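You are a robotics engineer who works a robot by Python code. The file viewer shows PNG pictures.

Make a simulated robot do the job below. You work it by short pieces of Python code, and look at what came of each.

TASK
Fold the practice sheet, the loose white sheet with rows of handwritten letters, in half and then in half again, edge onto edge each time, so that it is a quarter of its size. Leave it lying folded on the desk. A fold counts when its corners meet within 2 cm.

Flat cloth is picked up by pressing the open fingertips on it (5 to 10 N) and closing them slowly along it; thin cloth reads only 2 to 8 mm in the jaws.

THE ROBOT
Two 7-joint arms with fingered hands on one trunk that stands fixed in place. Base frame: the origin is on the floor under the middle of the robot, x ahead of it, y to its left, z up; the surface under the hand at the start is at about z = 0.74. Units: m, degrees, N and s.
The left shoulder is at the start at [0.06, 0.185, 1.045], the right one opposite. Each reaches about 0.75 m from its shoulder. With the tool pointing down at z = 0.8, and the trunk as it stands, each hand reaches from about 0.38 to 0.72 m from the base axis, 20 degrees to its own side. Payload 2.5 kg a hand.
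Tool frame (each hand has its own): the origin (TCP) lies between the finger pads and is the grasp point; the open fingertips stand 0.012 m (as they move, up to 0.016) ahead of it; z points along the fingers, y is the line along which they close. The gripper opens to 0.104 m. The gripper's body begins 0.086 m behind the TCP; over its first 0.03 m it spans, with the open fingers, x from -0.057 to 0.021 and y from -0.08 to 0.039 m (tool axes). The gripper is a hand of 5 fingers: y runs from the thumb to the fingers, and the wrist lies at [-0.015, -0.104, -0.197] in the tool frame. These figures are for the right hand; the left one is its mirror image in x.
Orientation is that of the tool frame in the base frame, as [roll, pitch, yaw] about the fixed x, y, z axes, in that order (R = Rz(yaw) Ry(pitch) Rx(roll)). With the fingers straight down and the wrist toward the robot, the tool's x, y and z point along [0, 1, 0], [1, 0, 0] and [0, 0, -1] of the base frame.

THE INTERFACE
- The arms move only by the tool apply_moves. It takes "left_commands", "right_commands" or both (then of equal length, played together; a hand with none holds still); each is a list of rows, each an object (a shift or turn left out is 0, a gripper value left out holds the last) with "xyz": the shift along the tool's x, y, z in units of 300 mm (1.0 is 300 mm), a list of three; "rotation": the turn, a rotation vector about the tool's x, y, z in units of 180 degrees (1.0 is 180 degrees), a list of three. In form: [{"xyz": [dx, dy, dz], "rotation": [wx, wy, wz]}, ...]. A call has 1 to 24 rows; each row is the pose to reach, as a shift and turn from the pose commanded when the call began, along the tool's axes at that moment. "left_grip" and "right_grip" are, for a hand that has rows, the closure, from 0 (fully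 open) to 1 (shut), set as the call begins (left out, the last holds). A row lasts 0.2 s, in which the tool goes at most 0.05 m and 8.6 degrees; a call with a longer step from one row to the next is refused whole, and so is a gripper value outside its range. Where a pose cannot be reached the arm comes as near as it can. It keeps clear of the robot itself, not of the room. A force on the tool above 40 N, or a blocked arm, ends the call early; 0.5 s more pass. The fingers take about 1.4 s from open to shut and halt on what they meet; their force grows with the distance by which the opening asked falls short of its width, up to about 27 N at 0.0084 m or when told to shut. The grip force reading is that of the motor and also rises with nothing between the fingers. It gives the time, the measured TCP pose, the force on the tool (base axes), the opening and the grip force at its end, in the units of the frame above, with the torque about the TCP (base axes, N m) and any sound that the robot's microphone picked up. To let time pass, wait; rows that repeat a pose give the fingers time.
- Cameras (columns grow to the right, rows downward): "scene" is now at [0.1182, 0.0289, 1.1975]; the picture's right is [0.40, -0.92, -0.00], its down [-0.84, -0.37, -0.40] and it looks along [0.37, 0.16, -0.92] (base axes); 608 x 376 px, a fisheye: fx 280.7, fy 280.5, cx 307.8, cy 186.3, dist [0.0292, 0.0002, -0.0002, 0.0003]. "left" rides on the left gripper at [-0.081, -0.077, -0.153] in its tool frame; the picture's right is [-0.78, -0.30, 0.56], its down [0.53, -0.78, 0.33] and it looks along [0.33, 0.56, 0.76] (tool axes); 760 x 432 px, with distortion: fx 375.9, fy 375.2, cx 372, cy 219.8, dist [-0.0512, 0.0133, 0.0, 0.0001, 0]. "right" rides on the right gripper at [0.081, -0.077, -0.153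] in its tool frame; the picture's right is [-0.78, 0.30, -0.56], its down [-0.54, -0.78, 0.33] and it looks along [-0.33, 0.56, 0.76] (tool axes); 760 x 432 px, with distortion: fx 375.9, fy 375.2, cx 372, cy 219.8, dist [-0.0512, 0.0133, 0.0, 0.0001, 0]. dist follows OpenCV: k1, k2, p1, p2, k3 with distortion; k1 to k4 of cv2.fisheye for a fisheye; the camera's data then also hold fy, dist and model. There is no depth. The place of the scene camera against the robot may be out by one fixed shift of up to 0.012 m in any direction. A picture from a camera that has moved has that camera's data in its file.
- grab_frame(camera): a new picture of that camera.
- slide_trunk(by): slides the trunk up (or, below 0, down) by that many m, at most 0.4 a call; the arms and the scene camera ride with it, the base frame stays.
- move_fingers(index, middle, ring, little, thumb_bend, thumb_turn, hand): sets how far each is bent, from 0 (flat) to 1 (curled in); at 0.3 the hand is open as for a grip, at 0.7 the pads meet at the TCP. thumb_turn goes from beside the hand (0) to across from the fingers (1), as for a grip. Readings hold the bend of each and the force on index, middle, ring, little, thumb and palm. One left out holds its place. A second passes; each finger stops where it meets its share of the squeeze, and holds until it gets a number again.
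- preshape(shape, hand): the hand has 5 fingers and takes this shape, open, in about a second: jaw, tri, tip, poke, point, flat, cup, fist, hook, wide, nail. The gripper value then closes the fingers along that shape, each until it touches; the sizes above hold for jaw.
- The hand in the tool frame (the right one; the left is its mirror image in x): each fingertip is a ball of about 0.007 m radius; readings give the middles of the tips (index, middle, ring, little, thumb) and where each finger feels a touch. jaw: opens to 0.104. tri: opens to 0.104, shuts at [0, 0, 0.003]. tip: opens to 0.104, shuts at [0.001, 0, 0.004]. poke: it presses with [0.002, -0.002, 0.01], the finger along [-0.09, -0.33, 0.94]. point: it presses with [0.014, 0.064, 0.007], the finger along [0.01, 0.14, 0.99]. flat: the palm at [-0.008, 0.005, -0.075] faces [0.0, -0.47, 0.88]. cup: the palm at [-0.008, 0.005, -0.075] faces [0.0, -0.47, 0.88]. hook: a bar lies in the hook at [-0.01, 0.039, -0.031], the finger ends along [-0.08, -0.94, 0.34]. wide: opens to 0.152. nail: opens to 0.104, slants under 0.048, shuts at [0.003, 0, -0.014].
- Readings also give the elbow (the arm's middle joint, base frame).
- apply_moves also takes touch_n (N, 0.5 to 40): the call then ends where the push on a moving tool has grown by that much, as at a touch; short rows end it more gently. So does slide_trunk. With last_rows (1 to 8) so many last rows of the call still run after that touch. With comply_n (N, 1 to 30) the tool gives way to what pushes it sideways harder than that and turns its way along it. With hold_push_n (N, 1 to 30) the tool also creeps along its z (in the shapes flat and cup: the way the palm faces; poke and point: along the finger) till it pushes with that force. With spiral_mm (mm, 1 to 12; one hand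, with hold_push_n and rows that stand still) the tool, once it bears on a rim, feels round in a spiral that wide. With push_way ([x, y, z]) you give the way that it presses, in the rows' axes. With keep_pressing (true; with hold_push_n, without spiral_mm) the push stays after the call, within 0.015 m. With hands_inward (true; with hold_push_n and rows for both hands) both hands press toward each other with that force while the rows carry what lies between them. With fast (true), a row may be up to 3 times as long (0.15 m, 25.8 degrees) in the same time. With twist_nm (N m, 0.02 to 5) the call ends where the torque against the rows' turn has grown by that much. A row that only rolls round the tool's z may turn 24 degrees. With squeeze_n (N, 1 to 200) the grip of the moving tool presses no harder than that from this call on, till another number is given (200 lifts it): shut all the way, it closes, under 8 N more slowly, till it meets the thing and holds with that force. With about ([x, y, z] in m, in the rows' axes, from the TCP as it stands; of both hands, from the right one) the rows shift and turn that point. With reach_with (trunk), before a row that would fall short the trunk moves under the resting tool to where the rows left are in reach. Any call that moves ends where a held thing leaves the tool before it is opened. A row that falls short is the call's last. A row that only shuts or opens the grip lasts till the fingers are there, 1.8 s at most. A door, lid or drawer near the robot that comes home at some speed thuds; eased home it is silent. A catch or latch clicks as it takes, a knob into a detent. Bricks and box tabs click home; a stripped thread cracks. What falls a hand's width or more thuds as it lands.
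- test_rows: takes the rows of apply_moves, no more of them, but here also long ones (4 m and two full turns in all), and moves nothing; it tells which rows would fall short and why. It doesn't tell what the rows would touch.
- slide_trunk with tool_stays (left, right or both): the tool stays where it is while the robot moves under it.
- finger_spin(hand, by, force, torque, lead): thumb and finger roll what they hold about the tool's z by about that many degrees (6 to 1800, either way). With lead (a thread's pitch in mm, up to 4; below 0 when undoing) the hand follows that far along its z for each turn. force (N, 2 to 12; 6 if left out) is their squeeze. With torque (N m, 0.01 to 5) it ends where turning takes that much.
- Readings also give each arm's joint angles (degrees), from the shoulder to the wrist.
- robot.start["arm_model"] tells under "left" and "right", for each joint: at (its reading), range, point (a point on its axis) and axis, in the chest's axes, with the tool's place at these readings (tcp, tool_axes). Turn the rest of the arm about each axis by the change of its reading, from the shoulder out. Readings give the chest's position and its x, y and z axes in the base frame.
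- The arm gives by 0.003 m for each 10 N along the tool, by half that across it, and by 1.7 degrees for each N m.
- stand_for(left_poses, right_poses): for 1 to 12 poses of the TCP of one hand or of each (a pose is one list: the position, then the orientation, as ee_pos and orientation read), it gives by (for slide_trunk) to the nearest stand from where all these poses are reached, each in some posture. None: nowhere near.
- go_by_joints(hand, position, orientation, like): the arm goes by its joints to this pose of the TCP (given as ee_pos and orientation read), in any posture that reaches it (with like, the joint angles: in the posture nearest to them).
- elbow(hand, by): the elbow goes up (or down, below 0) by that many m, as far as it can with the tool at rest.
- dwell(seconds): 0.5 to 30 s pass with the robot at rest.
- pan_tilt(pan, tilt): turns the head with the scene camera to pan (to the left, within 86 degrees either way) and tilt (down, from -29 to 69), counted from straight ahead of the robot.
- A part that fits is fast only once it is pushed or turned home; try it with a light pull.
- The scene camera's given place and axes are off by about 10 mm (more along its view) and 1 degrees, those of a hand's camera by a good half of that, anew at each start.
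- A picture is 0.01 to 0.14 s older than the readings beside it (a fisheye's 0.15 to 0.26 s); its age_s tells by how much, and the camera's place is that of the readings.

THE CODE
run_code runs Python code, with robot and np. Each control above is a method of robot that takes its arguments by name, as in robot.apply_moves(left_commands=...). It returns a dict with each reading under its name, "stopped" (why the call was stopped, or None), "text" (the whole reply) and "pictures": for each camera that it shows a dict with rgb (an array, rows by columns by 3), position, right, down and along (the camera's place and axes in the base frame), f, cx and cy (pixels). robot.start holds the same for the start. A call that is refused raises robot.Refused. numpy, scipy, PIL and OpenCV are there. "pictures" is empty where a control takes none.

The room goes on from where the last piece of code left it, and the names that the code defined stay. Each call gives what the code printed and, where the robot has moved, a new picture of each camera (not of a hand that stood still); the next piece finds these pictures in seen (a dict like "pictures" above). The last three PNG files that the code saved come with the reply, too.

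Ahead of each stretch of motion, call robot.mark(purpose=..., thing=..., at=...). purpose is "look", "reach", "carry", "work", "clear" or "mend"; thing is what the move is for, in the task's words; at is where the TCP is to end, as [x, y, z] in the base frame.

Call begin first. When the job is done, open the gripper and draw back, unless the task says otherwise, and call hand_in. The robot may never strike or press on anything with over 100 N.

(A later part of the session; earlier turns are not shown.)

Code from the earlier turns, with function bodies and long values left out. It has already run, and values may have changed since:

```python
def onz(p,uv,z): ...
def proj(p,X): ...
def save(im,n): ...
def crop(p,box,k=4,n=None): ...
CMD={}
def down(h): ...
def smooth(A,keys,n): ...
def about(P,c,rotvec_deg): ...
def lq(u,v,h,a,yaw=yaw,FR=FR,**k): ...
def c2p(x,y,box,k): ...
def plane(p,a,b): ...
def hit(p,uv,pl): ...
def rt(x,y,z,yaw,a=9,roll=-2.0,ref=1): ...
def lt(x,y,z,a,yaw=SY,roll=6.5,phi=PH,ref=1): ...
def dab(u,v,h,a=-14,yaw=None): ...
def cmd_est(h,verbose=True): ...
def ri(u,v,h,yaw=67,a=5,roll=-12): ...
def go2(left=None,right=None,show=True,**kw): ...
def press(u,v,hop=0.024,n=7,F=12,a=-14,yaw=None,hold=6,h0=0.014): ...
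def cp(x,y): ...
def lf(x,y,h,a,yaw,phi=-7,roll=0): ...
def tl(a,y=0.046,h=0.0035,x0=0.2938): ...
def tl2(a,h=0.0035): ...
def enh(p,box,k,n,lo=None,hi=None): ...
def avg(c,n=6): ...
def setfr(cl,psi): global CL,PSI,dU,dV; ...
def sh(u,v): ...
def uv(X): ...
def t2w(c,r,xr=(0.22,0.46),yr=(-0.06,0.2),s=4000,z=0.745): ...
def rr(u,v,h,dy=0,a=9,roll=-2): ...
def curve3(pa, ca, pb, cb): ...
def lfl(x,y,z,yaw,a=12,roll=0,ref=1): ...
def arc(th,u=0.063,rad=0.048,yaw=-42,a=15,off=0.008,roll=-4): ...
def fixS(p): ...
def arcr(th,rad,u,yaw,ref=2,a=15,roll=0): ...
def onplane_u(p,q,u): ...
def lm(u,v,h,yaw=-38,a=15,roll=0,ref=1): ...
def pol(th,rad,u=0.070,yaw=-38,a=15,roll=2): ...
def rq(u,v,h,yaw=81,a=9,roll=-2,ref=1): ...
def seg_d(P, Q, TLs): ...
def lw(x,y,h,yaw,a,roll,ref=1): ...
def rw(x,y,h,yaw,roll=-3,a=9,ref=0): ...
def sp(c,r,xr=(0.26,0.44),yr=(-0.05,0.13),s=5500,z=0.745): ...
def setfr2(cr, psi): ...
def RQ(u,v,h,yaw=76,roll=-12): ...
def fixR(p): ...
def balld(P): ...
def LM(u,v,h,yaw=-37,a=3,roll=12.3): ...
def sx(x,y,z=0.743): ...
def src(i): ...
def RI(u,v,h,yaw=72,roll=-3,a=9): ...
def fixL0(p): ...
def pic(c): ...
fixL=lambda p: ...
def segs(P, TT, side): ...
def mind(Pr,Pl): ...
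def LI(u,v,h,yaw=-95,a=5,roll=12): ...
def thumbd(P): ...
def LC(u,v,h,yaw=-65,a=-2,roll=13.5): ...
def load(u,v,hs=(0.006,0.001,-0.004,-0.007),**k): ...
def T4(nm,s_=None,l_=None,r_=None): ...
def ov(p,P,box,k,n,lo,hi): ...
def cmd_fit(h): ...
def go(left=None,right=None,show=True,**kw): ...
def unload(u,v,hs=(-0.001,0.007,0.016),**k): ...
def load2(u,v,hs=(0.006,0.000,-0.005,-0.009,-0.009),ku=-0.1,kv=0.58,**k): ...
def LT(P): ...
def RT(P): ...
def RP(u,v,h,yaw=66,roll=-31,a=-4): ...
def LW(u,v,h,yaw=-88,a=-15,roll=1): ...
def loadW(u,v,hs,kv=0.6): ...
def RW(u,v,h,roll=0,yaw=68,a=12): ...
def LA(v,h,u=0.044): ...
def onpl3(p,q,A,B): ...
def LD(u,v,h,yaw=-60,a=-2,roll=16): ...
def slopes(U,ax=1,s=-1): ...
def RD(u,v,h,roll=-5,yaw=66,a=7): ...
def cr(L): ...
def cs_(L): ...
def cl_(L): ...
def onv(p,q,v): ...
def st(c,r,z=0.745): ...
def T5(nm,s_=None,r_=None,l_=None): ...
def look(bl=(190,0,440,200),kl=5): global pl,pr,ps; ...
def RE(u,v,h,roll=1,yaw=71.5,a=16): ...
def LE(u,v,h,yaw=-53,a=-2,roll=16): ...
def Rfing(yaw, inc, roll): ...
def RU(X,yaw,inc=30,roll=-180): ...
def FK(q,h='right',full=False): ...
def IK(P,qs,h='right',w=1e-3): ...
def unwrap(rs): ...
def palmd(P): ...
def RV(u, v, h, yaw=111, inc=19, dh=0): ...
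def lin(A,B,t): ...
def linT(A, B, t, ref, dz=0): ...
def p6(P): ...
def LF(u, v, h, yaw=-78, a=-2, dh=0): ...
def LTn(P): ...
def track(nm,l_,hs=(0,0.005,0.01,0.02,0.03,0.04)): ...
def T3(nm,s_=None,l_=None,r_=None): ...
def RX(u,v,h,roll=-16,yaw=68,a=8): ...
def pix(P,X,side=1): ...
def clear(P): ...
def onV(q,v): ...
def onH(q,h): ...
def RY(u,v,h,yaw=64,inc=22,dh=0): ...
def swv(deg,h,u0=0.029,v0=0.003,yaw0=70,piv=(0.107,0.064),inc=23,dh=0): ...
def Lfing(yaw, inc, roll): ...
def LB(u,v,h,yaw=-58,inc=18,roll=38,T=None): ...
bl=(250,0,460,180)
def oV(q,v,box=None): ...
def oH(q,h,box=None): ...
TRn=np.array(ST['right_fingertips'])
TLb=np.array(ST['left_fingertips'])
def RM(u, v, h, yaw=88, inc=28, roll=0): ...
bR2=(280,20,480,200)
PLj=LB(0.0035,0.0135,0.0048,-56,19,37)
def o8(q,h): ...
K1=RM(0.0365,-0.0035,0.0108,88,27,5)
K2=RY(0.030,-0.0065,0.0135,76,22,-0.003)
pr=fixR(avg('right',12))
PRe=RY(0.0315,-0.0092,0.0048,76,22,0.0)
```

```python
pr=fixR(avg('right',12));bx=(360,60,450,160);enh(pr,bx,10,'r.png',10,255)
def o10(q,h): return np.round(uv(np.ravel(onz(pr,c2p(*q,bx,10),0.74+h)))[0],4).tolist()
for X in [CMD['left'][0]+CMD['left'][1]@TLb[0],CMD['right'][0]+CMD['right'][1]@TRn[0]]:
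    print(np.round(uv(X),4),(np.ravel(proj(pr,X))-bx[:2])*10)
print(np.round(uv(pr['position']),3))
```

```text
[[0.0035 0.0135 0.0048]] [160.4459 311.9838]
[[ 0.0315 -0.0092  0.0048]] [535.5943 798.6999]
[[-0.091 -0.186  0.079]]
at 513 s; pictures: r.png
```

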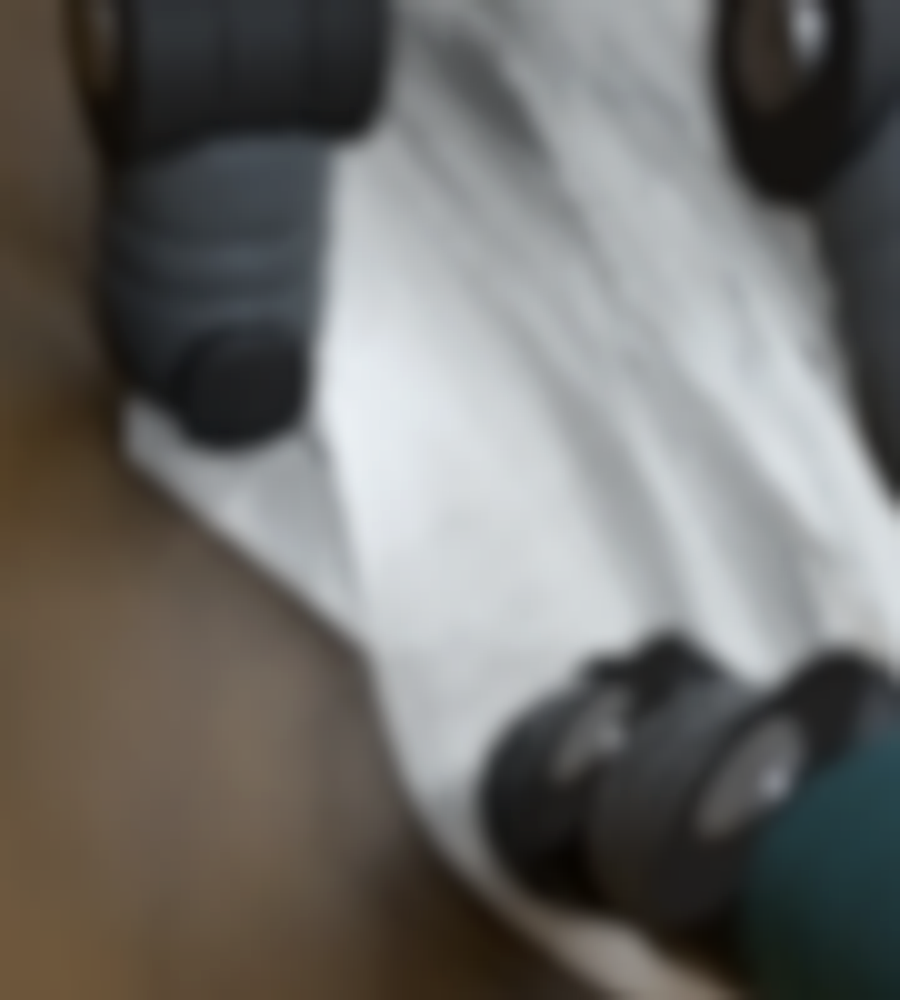

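```python
def oc(q,h): return o10((q[0]-55,q[1]-10),h)
print('Lball',oc((215,335),0.0065),'Rball',oc((590,800),0.0065))
for n,q,hs in [('LL',(122,458),(0.001,0.002,0.004)),('LLnear',(125,400),(0.001,0.003)),('LLedge',(365,650),(0.001,0.003)),('ULa',(315,400),(0.006,0.010,0.014)),('ULb',(370,670),(0.006,0.010,0.014)),('ULc',(420,820),(0.003,0.006,0.009)),('ULd',(500,920),(0.001,0.003)),('ULe',(600,990),(0.001,0.003))]:
    print(n,[oc(q,h) for h in hs])
for du,dv,dh in [(0,0,0),(0.005,0,0),(0,0.005,0),(0,0,0.005)]:
    print((np.ravel(proj(pr,np.r_[sh(0.0035+du,0.0135+dv),0.74+0.001+dh]))-bx[:2])*10+[55,10])
```

```text
Lball [0.0007, 0.0074, 0.0065] Rball [0.0284, -0.0122, 0.0065]
LL [[-0.0023, -0.0016, 0.001], [-0.0034, -0.004, 0.002], [-0.0057, -0.0087, 0.004]]
LLnear [[-0.0014, 0.0052, 0.001], [-0.0037, 0.0003, 0.003]]
LLedge [[0.0171, -0.002, 0.001], [0.0143, -0.0067, 0.003]]
ULa [[0.0098, 0.0108, 0.006], [0.0042, -0.0, 0.01], [-0.0013, -0.0108, 0.014]]
ULb [[0.0102, -0.0156, 0.006], [0.0046, -0.0249, 0.01], [-0.0009, -0.0343, 0.014]]
ULc [[0.0164, -0.0205, 0.003], [0.0122, -0.0271, 0.006], [0.0079, -0.0336, 0.009]]
ULd [[0.0251, -0.0204, 0.001], [0.0221, -0.0247, 0.003]]
ULe [[0.0337, -0.0199, 0.001], [0.0305, -0.0242, 0.003]]
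[171.0452 366.0967]
[231.5526 414.4609]
[164.588  321.0314]
[229.6317 307.8966]
at 513 s; pictures: none, as the robot has not moved
```

```python
A=LB(0.0025,0.012,0.0100,-56,17,37);B=LB(0.0005,0.008,0.0095,-56,16,37);PLk=LB(0.0003,0.0077,0.0046,-56,16,37)
print([round(palmd(P),4) for P in (A,B,PLk,LB(0.012,-0.007,0.0046,-56,16,37))])
print(np.round(uv(np.array([PLk[0]+PLk[1]@t for t in TLb])),4).tolist())
```

```text
Traceback (most recent call last):
  File "code370", line 2, in <module>
    print([round(palmd(P),4) for P in (A,B,PLk,LB(0.012,-0.007,0.0046,-56,16,37))])
           ~~~~~^^^^^^^^^^^^
TypeError: type numpy.ndarray doesn't define __round__ method
at 513 s; pictures: none, as the robot has not moved
```

```python
print([palmd(P) for P in (PLj,A,B,PLk,LB(0.012,-0.007,0.0046,-56,16,37))])
print(np.round(uv(np.array([PLk[0]+PLk[1]@t for t in TLb])),4).tolist())
```

```text
[array([0.086, 0.103]), array([0.087, 0.105]), array([0.088, 0.108]), array([0.085, 0.107]), array([0.09 , 0.112])]
[[0.0003, 0.0077, 0.0046], [0.0082, -0.0367, 0.0459], [0.0204, -0.0233, 0.0622], [0.0255, 0.0054, 0.0791], [-0.1473, 0.0831, -0.0094]]
at 513 s; pictures: none, as the robot has not moved
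```

```python
for P in (PLj,PLk,LB(0.012,-0.007,0.0046,-56,16,37),LB(0.012,-0.007,0.0046,-56,17,36)):
    th=np.linspace(TLb[4],np.array([-0.025,-0.02,-0.095]),8);rr=np.linspace(0.009,0.02,8)
    W=th@P[1].T+P[0];print(np.round(np.c_[W[:,0],W[:,2]-0.74-rr],3).tolist())
```

```text
[[0.193, -0.011], [0.202, -0.004], [0.211, 0.003], [0.22, 0.01], [0.229, 0.017], [0.238, 0.024], [0.247, 0.031], [0.256, 0.038]]
[[0.19, -0.018], [0.199, -0.011], [0.208, -0.004], [0.216, 0.003], [0.225, 0.01], [0.234, 0.018], [0.243, 0.025], [0.251, 0.032]]
[[0.203, -0.018], [0.211, -0.011], [0.22, -0.004], [0.229, 0.003], [0.237, 0.01], [0.246, 0.018], [0.255, 0.025], [0.264, 0.032]]
[[0.202, -0.015], [0.211, -0.007], [0.22, -0.0], [0.229, 0.007], [0.238, 0.014], [0.247, 0.021], [0.256, 0.028], [0.264, 0.035]]
at 513 s; pictures: none, as the robot has not moved
```

```python
robot.mark(purpose='reach',thing='practice sheet: outer bottom corner',at=PLk[0].tolist())
r=go2(left=[A,B,LB(0.0003,0.0077,0.007,-56,16,37),PLk,PLk]);look(bl);enh(pr,bx,10,'l.png',10,255)
```

```text
stopped: stopped in row 3 (left hand): the held thing left the tool; the commanded pose is now the measured one t 514.3 chest [0.003, 0.0005, 1.0893]
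left [0.3353, 0.0796, 0.7444] [162.0, -35.5, 22.2] F [0.1, 0.1, 0.6] w 0.1518 g 0.1 ff [0.0, 0.0, 0.0, 0.0, 0.0, 0.1] q [-0.2, 59.7, -50.9, 131.2, -3.7, -23.1, 1.1]
stopped: None t 515.6 chest [0.0027, 0.0005, 1.0893]
left [0.3324, 0.0767, 0.7388] [161.2, -35.9, 22.6] F [0.3, -0.4, 2.4] w 0.1526 g 0.6 ff [1.3, 0.0, 0.0, 0.0, 0.0, 0.0] q [-2.3, 58.2, -50.0, 130.1, -6.1, -21.7, 1.3]
R [[0.0329, -0.0103, 0.0058], [0.0563, -0.0058, 0.0066]] [-0.9, -0.1, -0.1]
L [[0.0007, 0.0079, 0.0055], [0.0062, -0.0355, 0.0465], [0.019, -0.0224, 0.0625]] [0.3, -0.4, 2.4]
at 516 s; pictures: scene, left, r.png, s.png, l.png
```

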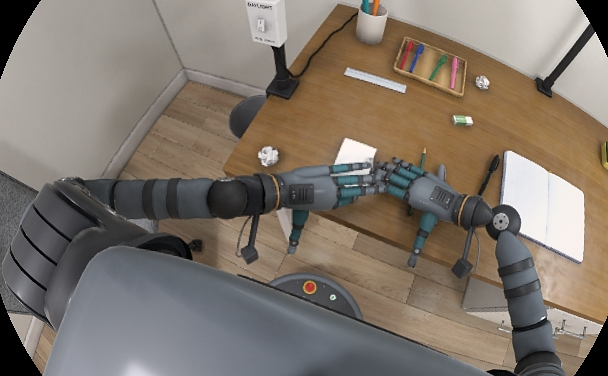

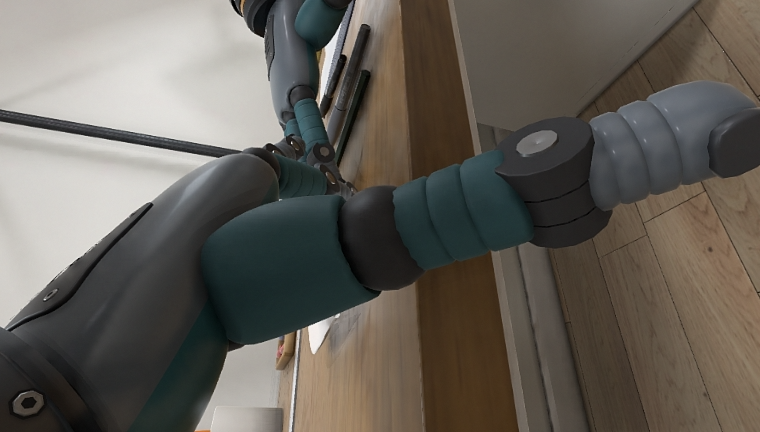

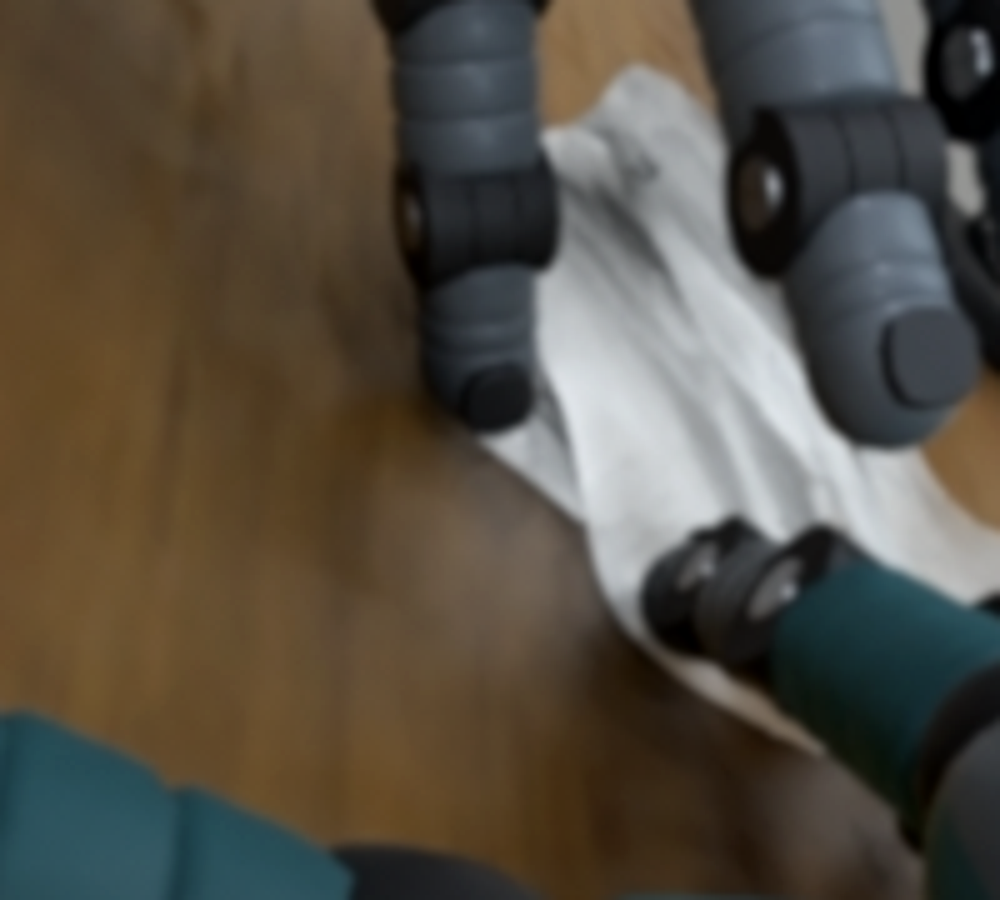

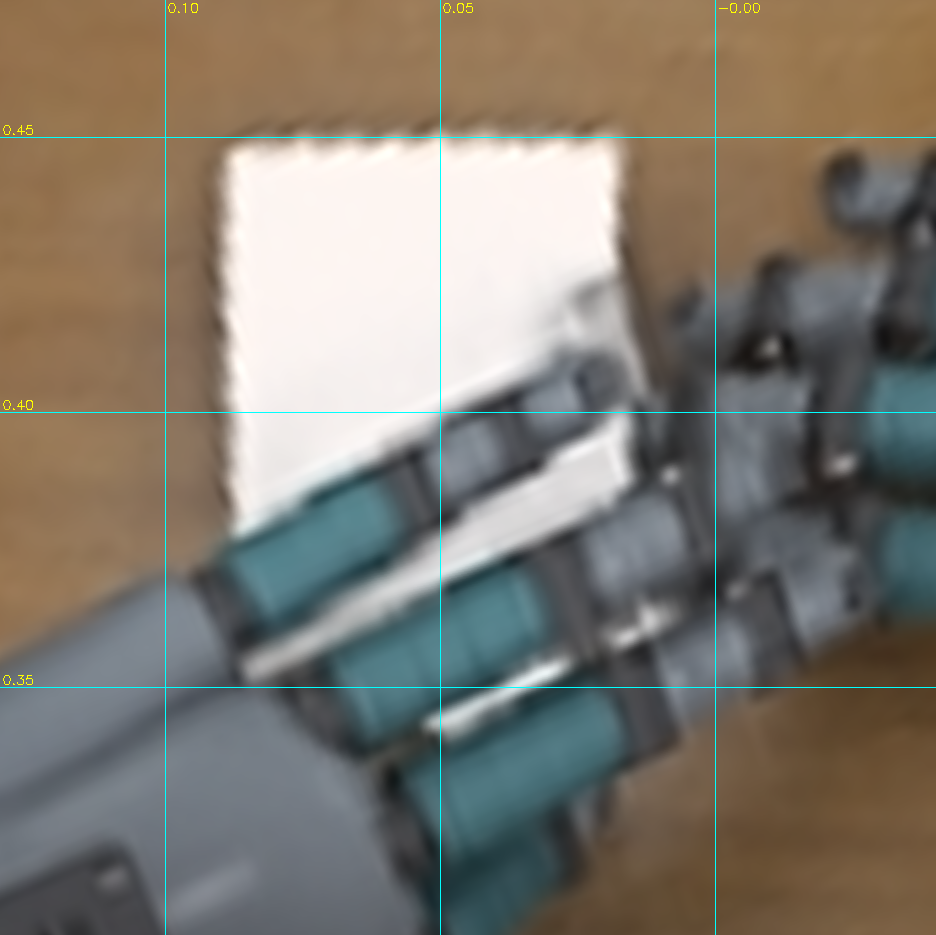

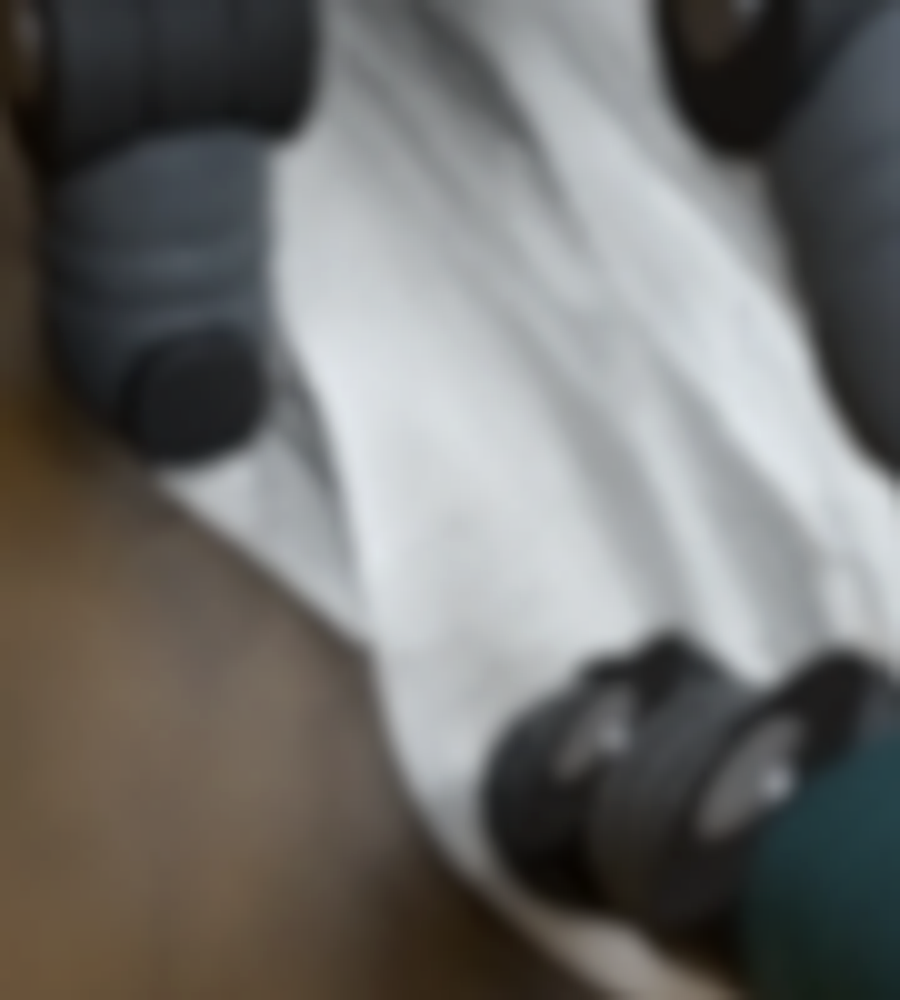

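```python
PRf=RY(0.0315,-0.0092,0.0040,76,22,0.0)
L1=LB(0.0003,0.0077,0.0044,-56,16,37);L2=LB(0.0028,0.0042,0.0044,-56,16,37);L3=LB(0.0053,0.0005,0.0044,-56,16,37)
robot.mark(purpose='work',thing='practice sheet: slide the outer corner under the inner one',at=L3[0].tolist())
r=go2(left=[L1,L1,L2,L3,L3],right=[PRf]*5);look(bl);pr=fixR(avg('right',8));enh(pr,bx,10,'l.png',10,255)
```

```text
stopped: None t 517.1 chest [0.0028, 0.0004, 1.0893]
left [0.3402, 0.0683, 0.739] [161.1, -35.9, 22.7] F [0.0, 0.6, 1.3] w 0.152 g 0.8 ff [1.9, 0.0, 0.1, 0.1, 0.1, 0.0] q [0.2, 56.6, -51.7, 129.4, -4.8, -23.2, 0.2]
right [0.3711, -0.0728, 0.7012] [162.9, 4.4, 167.9] F [0.4, -0.7, 2.3] w 0.1656 g 0.4 ff [0.1, 0.3, 0.1, 0.0, 0.1, 0.0] q [10.9, 40.8, -32.8, 101.6, -95.9, 51.6, 115.3]
R [[0.0339, -0.0088, 0.0057], [0.0567, -0.0037, 0.0064]] [0.4, -0.7, 2.3]
L [[0.0066, -0.0029, 0.0065], [0.0137, -0.0442, 0.0468], [0.0265, -0.031, 0.0629]] [0.0, 0.6, 1.3]
at 517 s; pictures: scene, left, r.png, s.png, l.png
```

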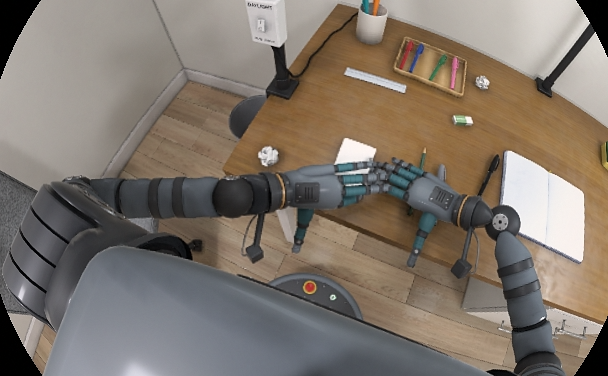

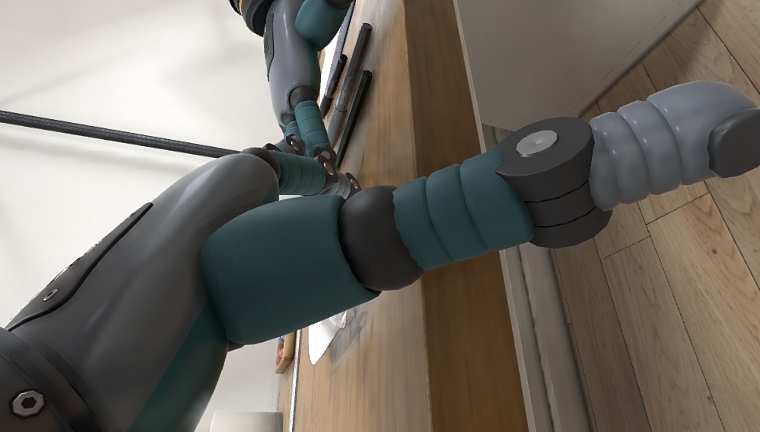

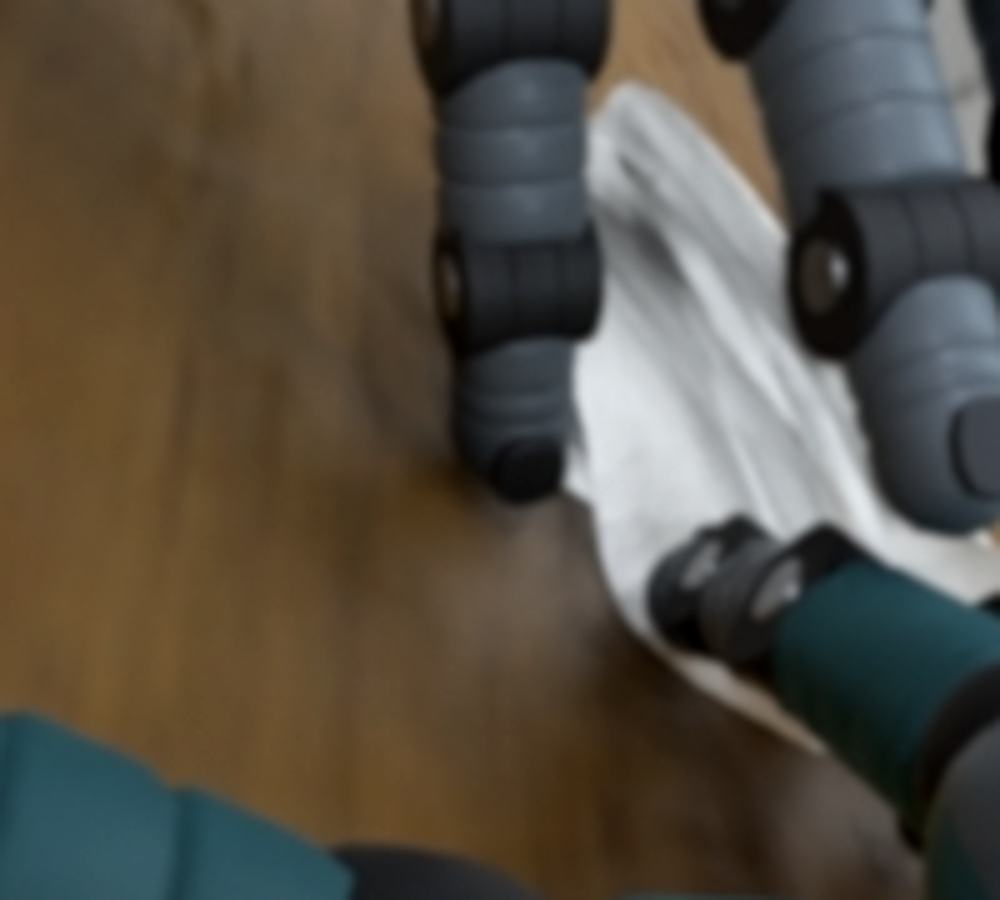

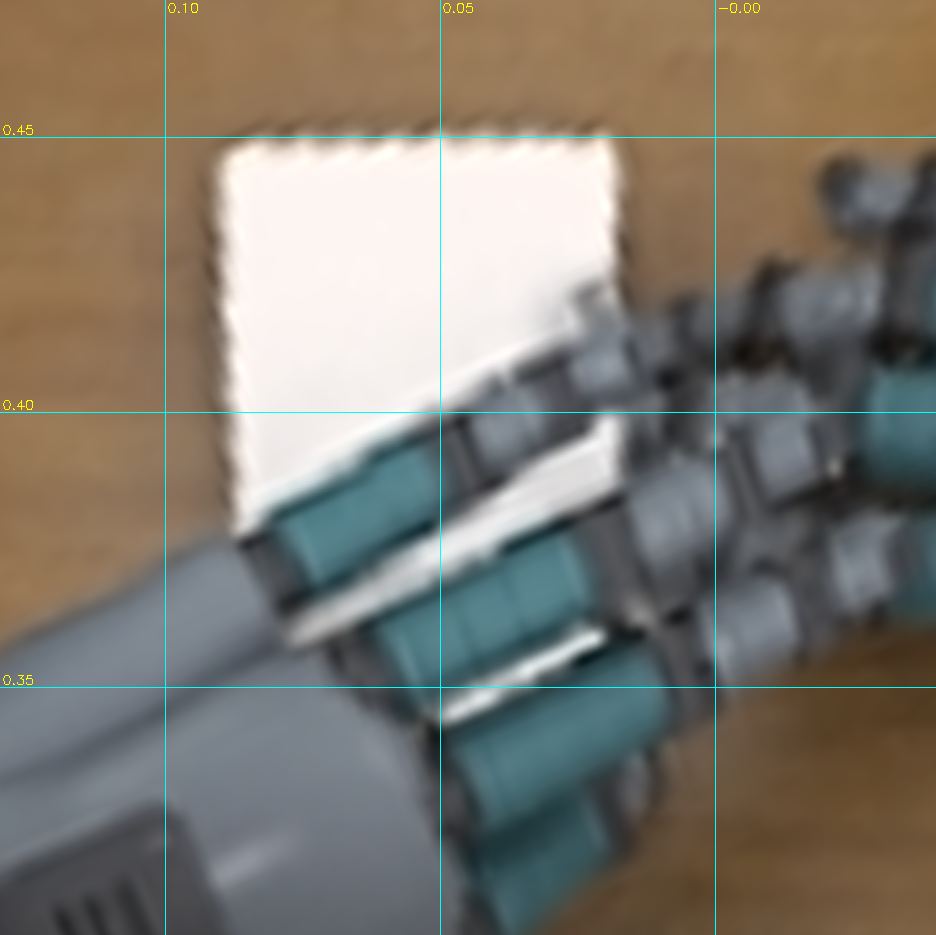

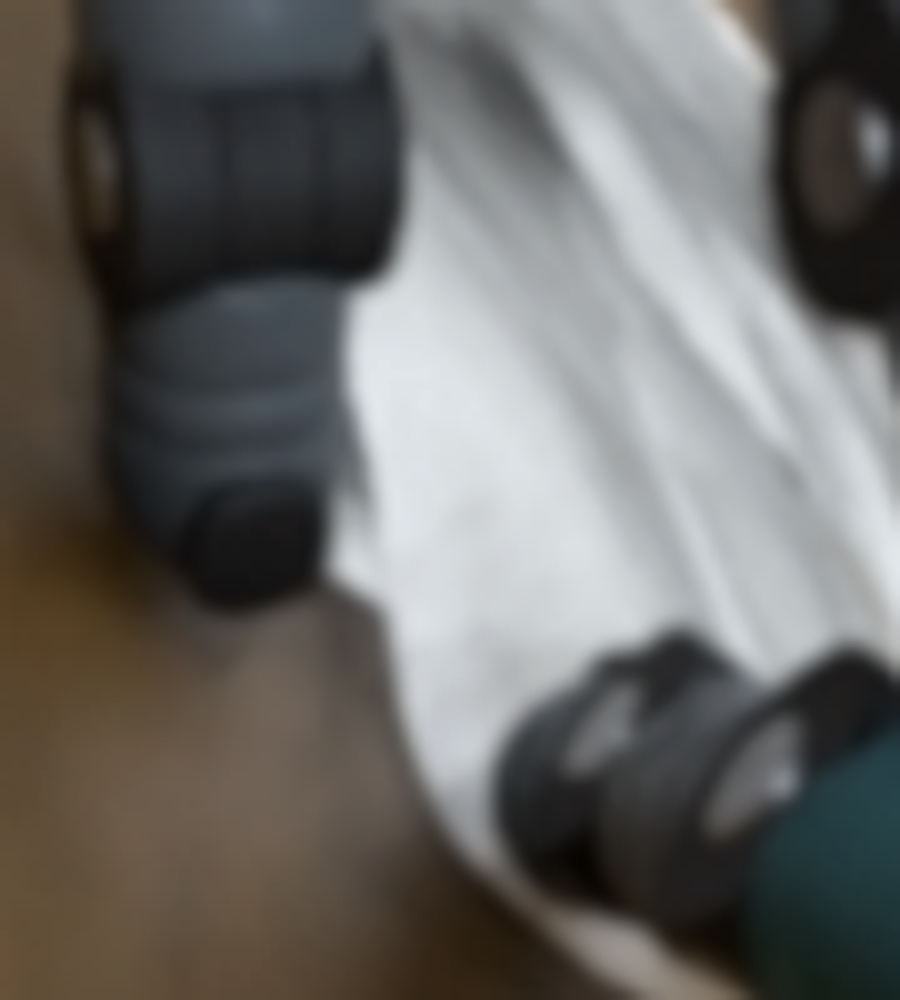

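```python
pr=fixR(avg('right',20))
im=crop(pr,(360,85,420,140),16).astype(float)/255
save((np.clip(im*1.3,0,1)**0.5*255).astype(np.uint8),'r.png')
pl=avg('left',10);enh(pl,(280,270,400,390),7,'l.png',20,255)
```

```text
at 517 s; pictures: r.png, l.png
```

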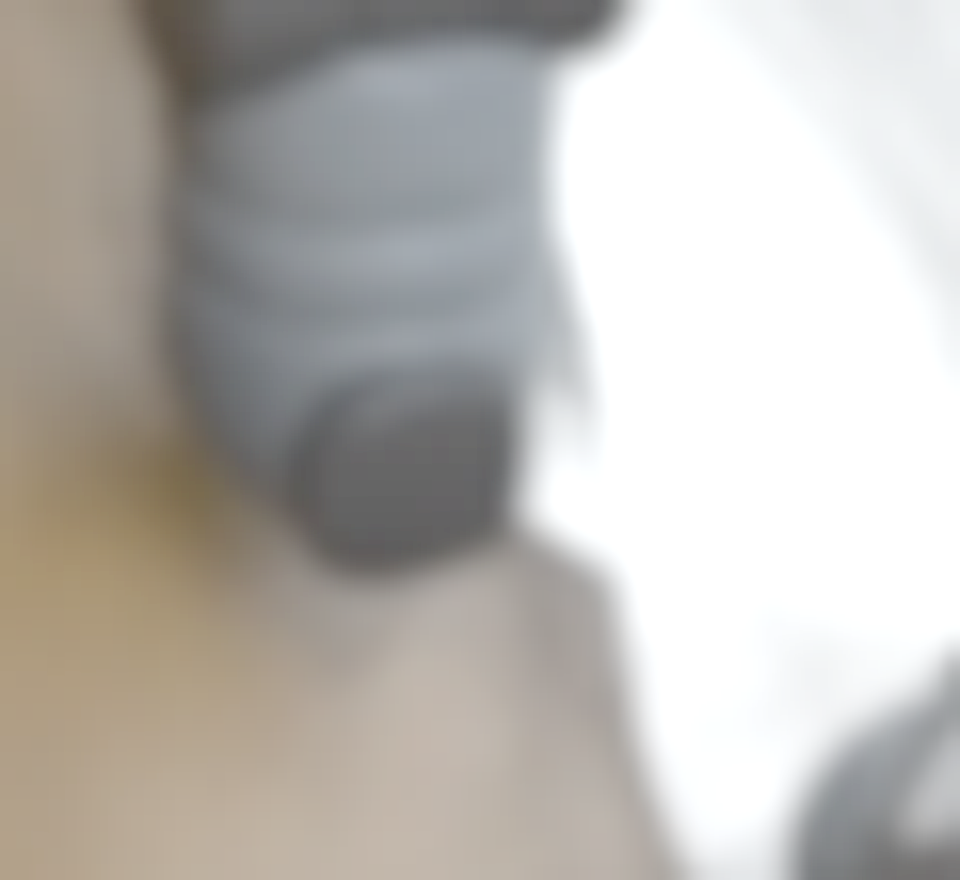

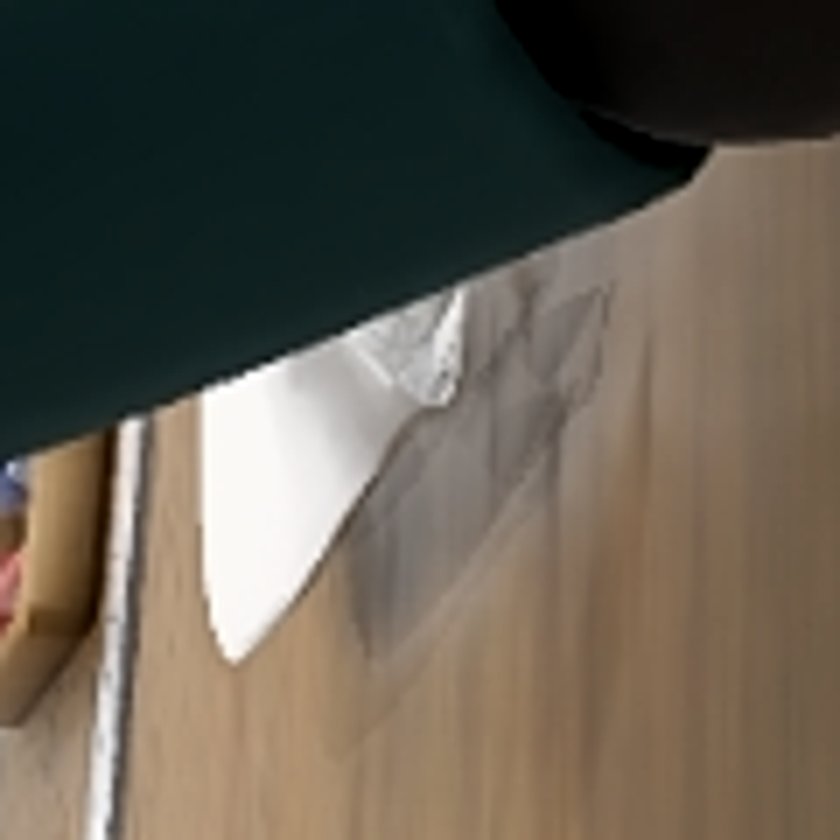

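```python
L4=LB(0.0060,-0.0030,0.0043,-56,16,37);L5=LB(0.0068,-0.0065,0.0043,-56,16,37)
robot.mark(purpose='work',thing='practice sheet: slide the outer corner under the inner one',at=L5[0].tolist())
r=go2(left=[L4,L5,L5],right=[PRf]*3);look(bl);pr=fixR(avg('right',8));enh(pr,bx,10,'l.png',10,255)
```

```text
stopped: None t 518.4 chest [0.0028, 0.0004, 1.0893]
left [0.3403, 0.0619, 0.7382] [161.1, -35.9, 22.7] F [0.8, 0.9, 1.9] w 0.1511 g 1.2 ff [2.0, 0.0, 0.0, 0.0, 0.0, 0.1] q [1.4, 55.2, -52.6, 129.2, -4.4, -24.4, -0.5]
right [0.371, -0.0728, 0.7012] [162.9, 4.5, 167.8] F [-0.4, -0.5, 2.0] w 0.1656 g 0.5 ff [0.1, 0.2, 0.1, 0.0, 0.0, 0.1] q [10.9, 40.9, -32.9, 101.7, -95.9, 51.6, 115.4]
R [[0.0338, -0.0088, 0.0057], [0.0567, -0.0037, 0.0064]] [-0.4, -0.5, 2.0]
L [[0.0027, -0.0123, 0.0054], [0.0135, -0.0506, 0.046], [0.0263, -0.0374, 0.0621]] [0.8, 0.9, 1.9]
at 518 s; pictures: scene, left, r.png, s.png, l.png
```

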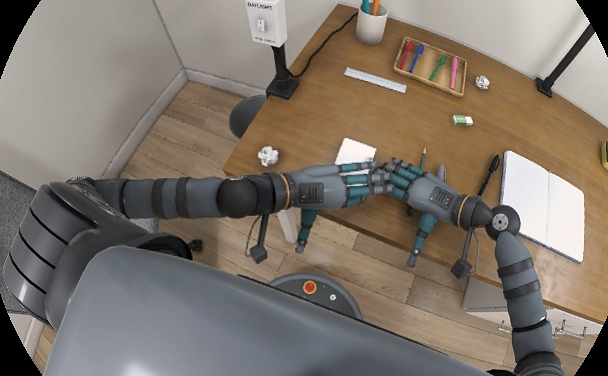

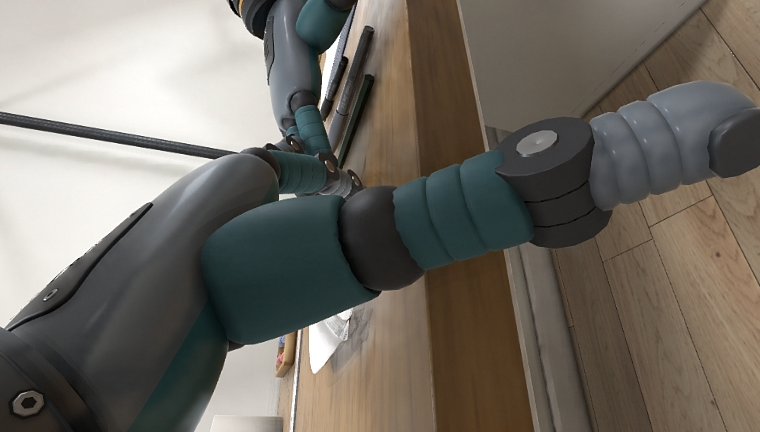

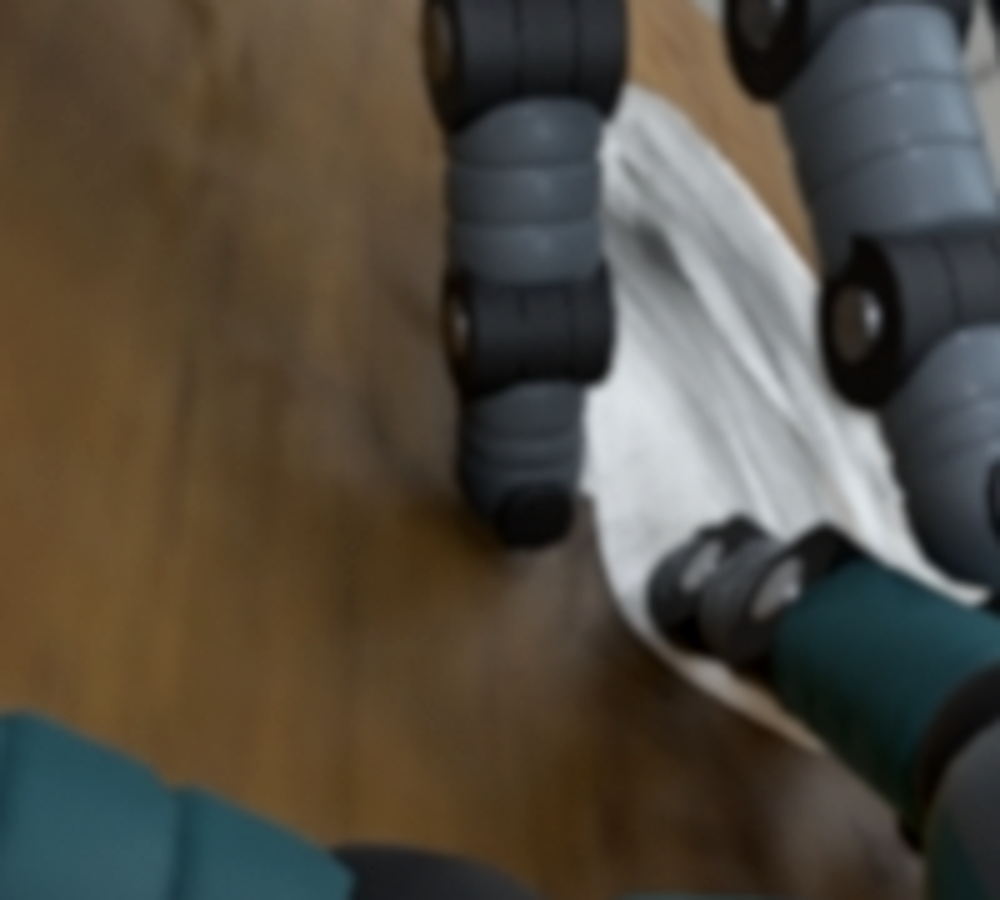

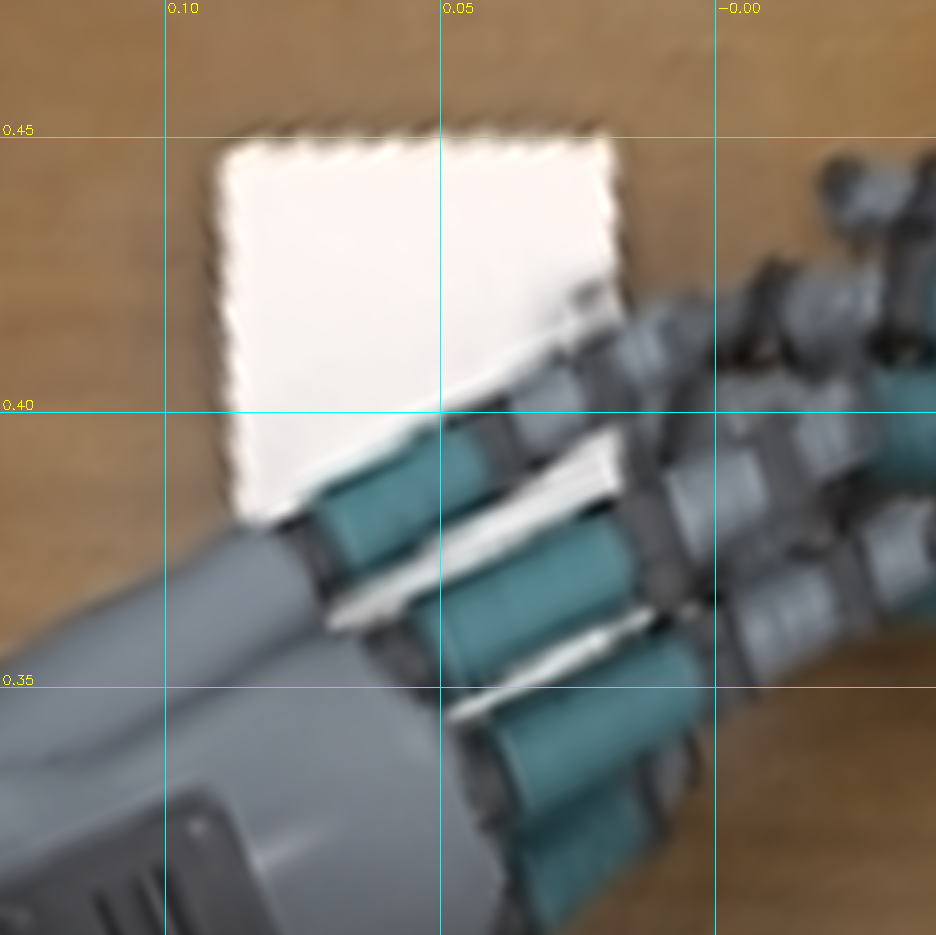

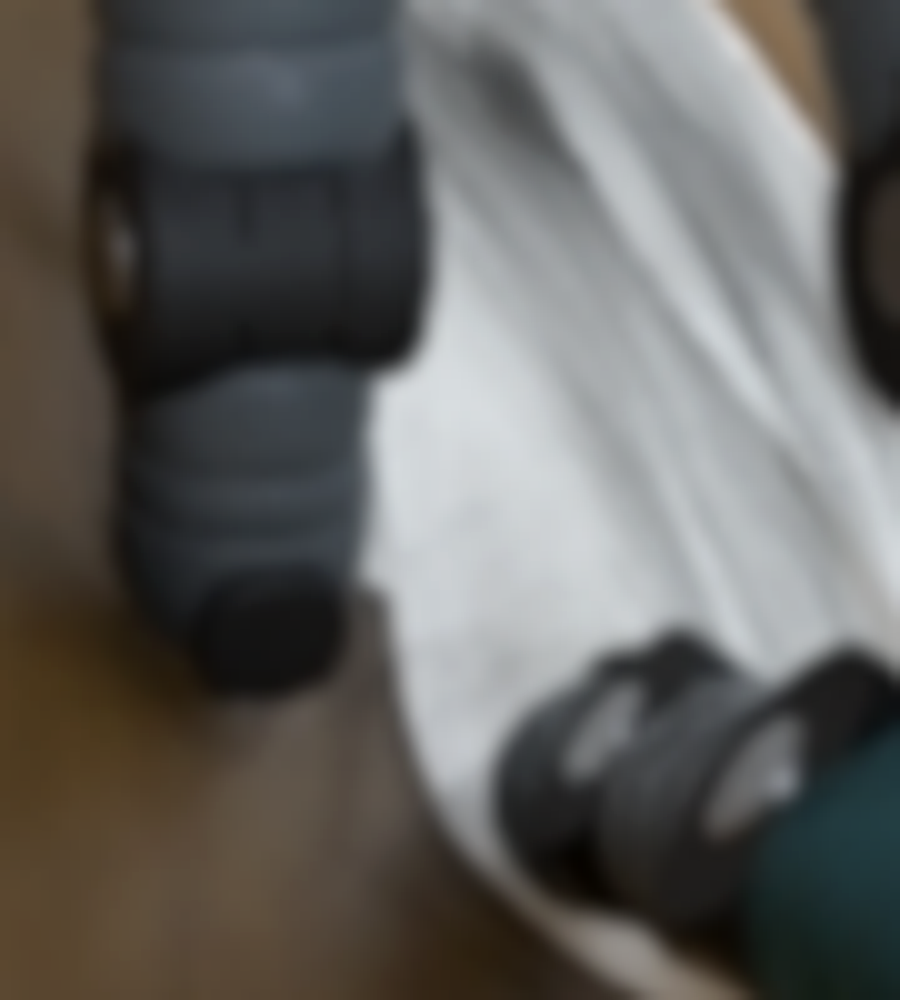

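```python
A=LB(0.005,-0.0065,0.011,-56,16,37);B=LB(0.001,-0.001,0.017,-56,17,37);C=LB(-0.001,0.012,0.019,-56,18,37)
robot.mark(purpose='mend',thing='practice sheet: outer bottom corner',at=C[0].tolist())
r=go2(left=smooth(CMD['left'],[A,B,C],6),right=[PRf]*6);look(bl);pr=fixR(avg('right',8));enh(pr,bx,10,'l.png',10,255)
```

```text
stopped: None t 519.9 chest [0.0029, 0.0005, 1.0893]
left [0.3337, 0.0796, 0.7551] [163.6, -35.6, 21.2] F [-0.3, -0.9, 0.1] w 0.1517 g 0.1 ff [0.1, 0.0, 0.1, 0.0, 0.0, 0.0] q [1.6, 61.2, -51.7, 134.4, -1.7, -26.7, 0.4]
right [0.371, -0.0728, 0.7012] [162.9, 4.5, 167.8] F [0.6, -0.3, 2.6] w 0.1656 g 0.3 ff [0.1, 0.3, 0.1, 0.1, 0.0, 0.0] q [10.9, 40.9, -32.9, 101.7, -96.0, 51.6, 115.4]
R [[0.0338, -0.0088, 0.0057], [0.0567, -0.0037, 0.0064]] [0.6, -0.3, 2.6]
L [[0.0011, 0.0109, 0.0201], [0.0084, -0.0341, 0.0597], [0.0214, -0.0215, 0.0759]] [-0.3, -0.9, 0.1]
at 520 s; pictures: scene, left, r.png, s.png, l.png
```

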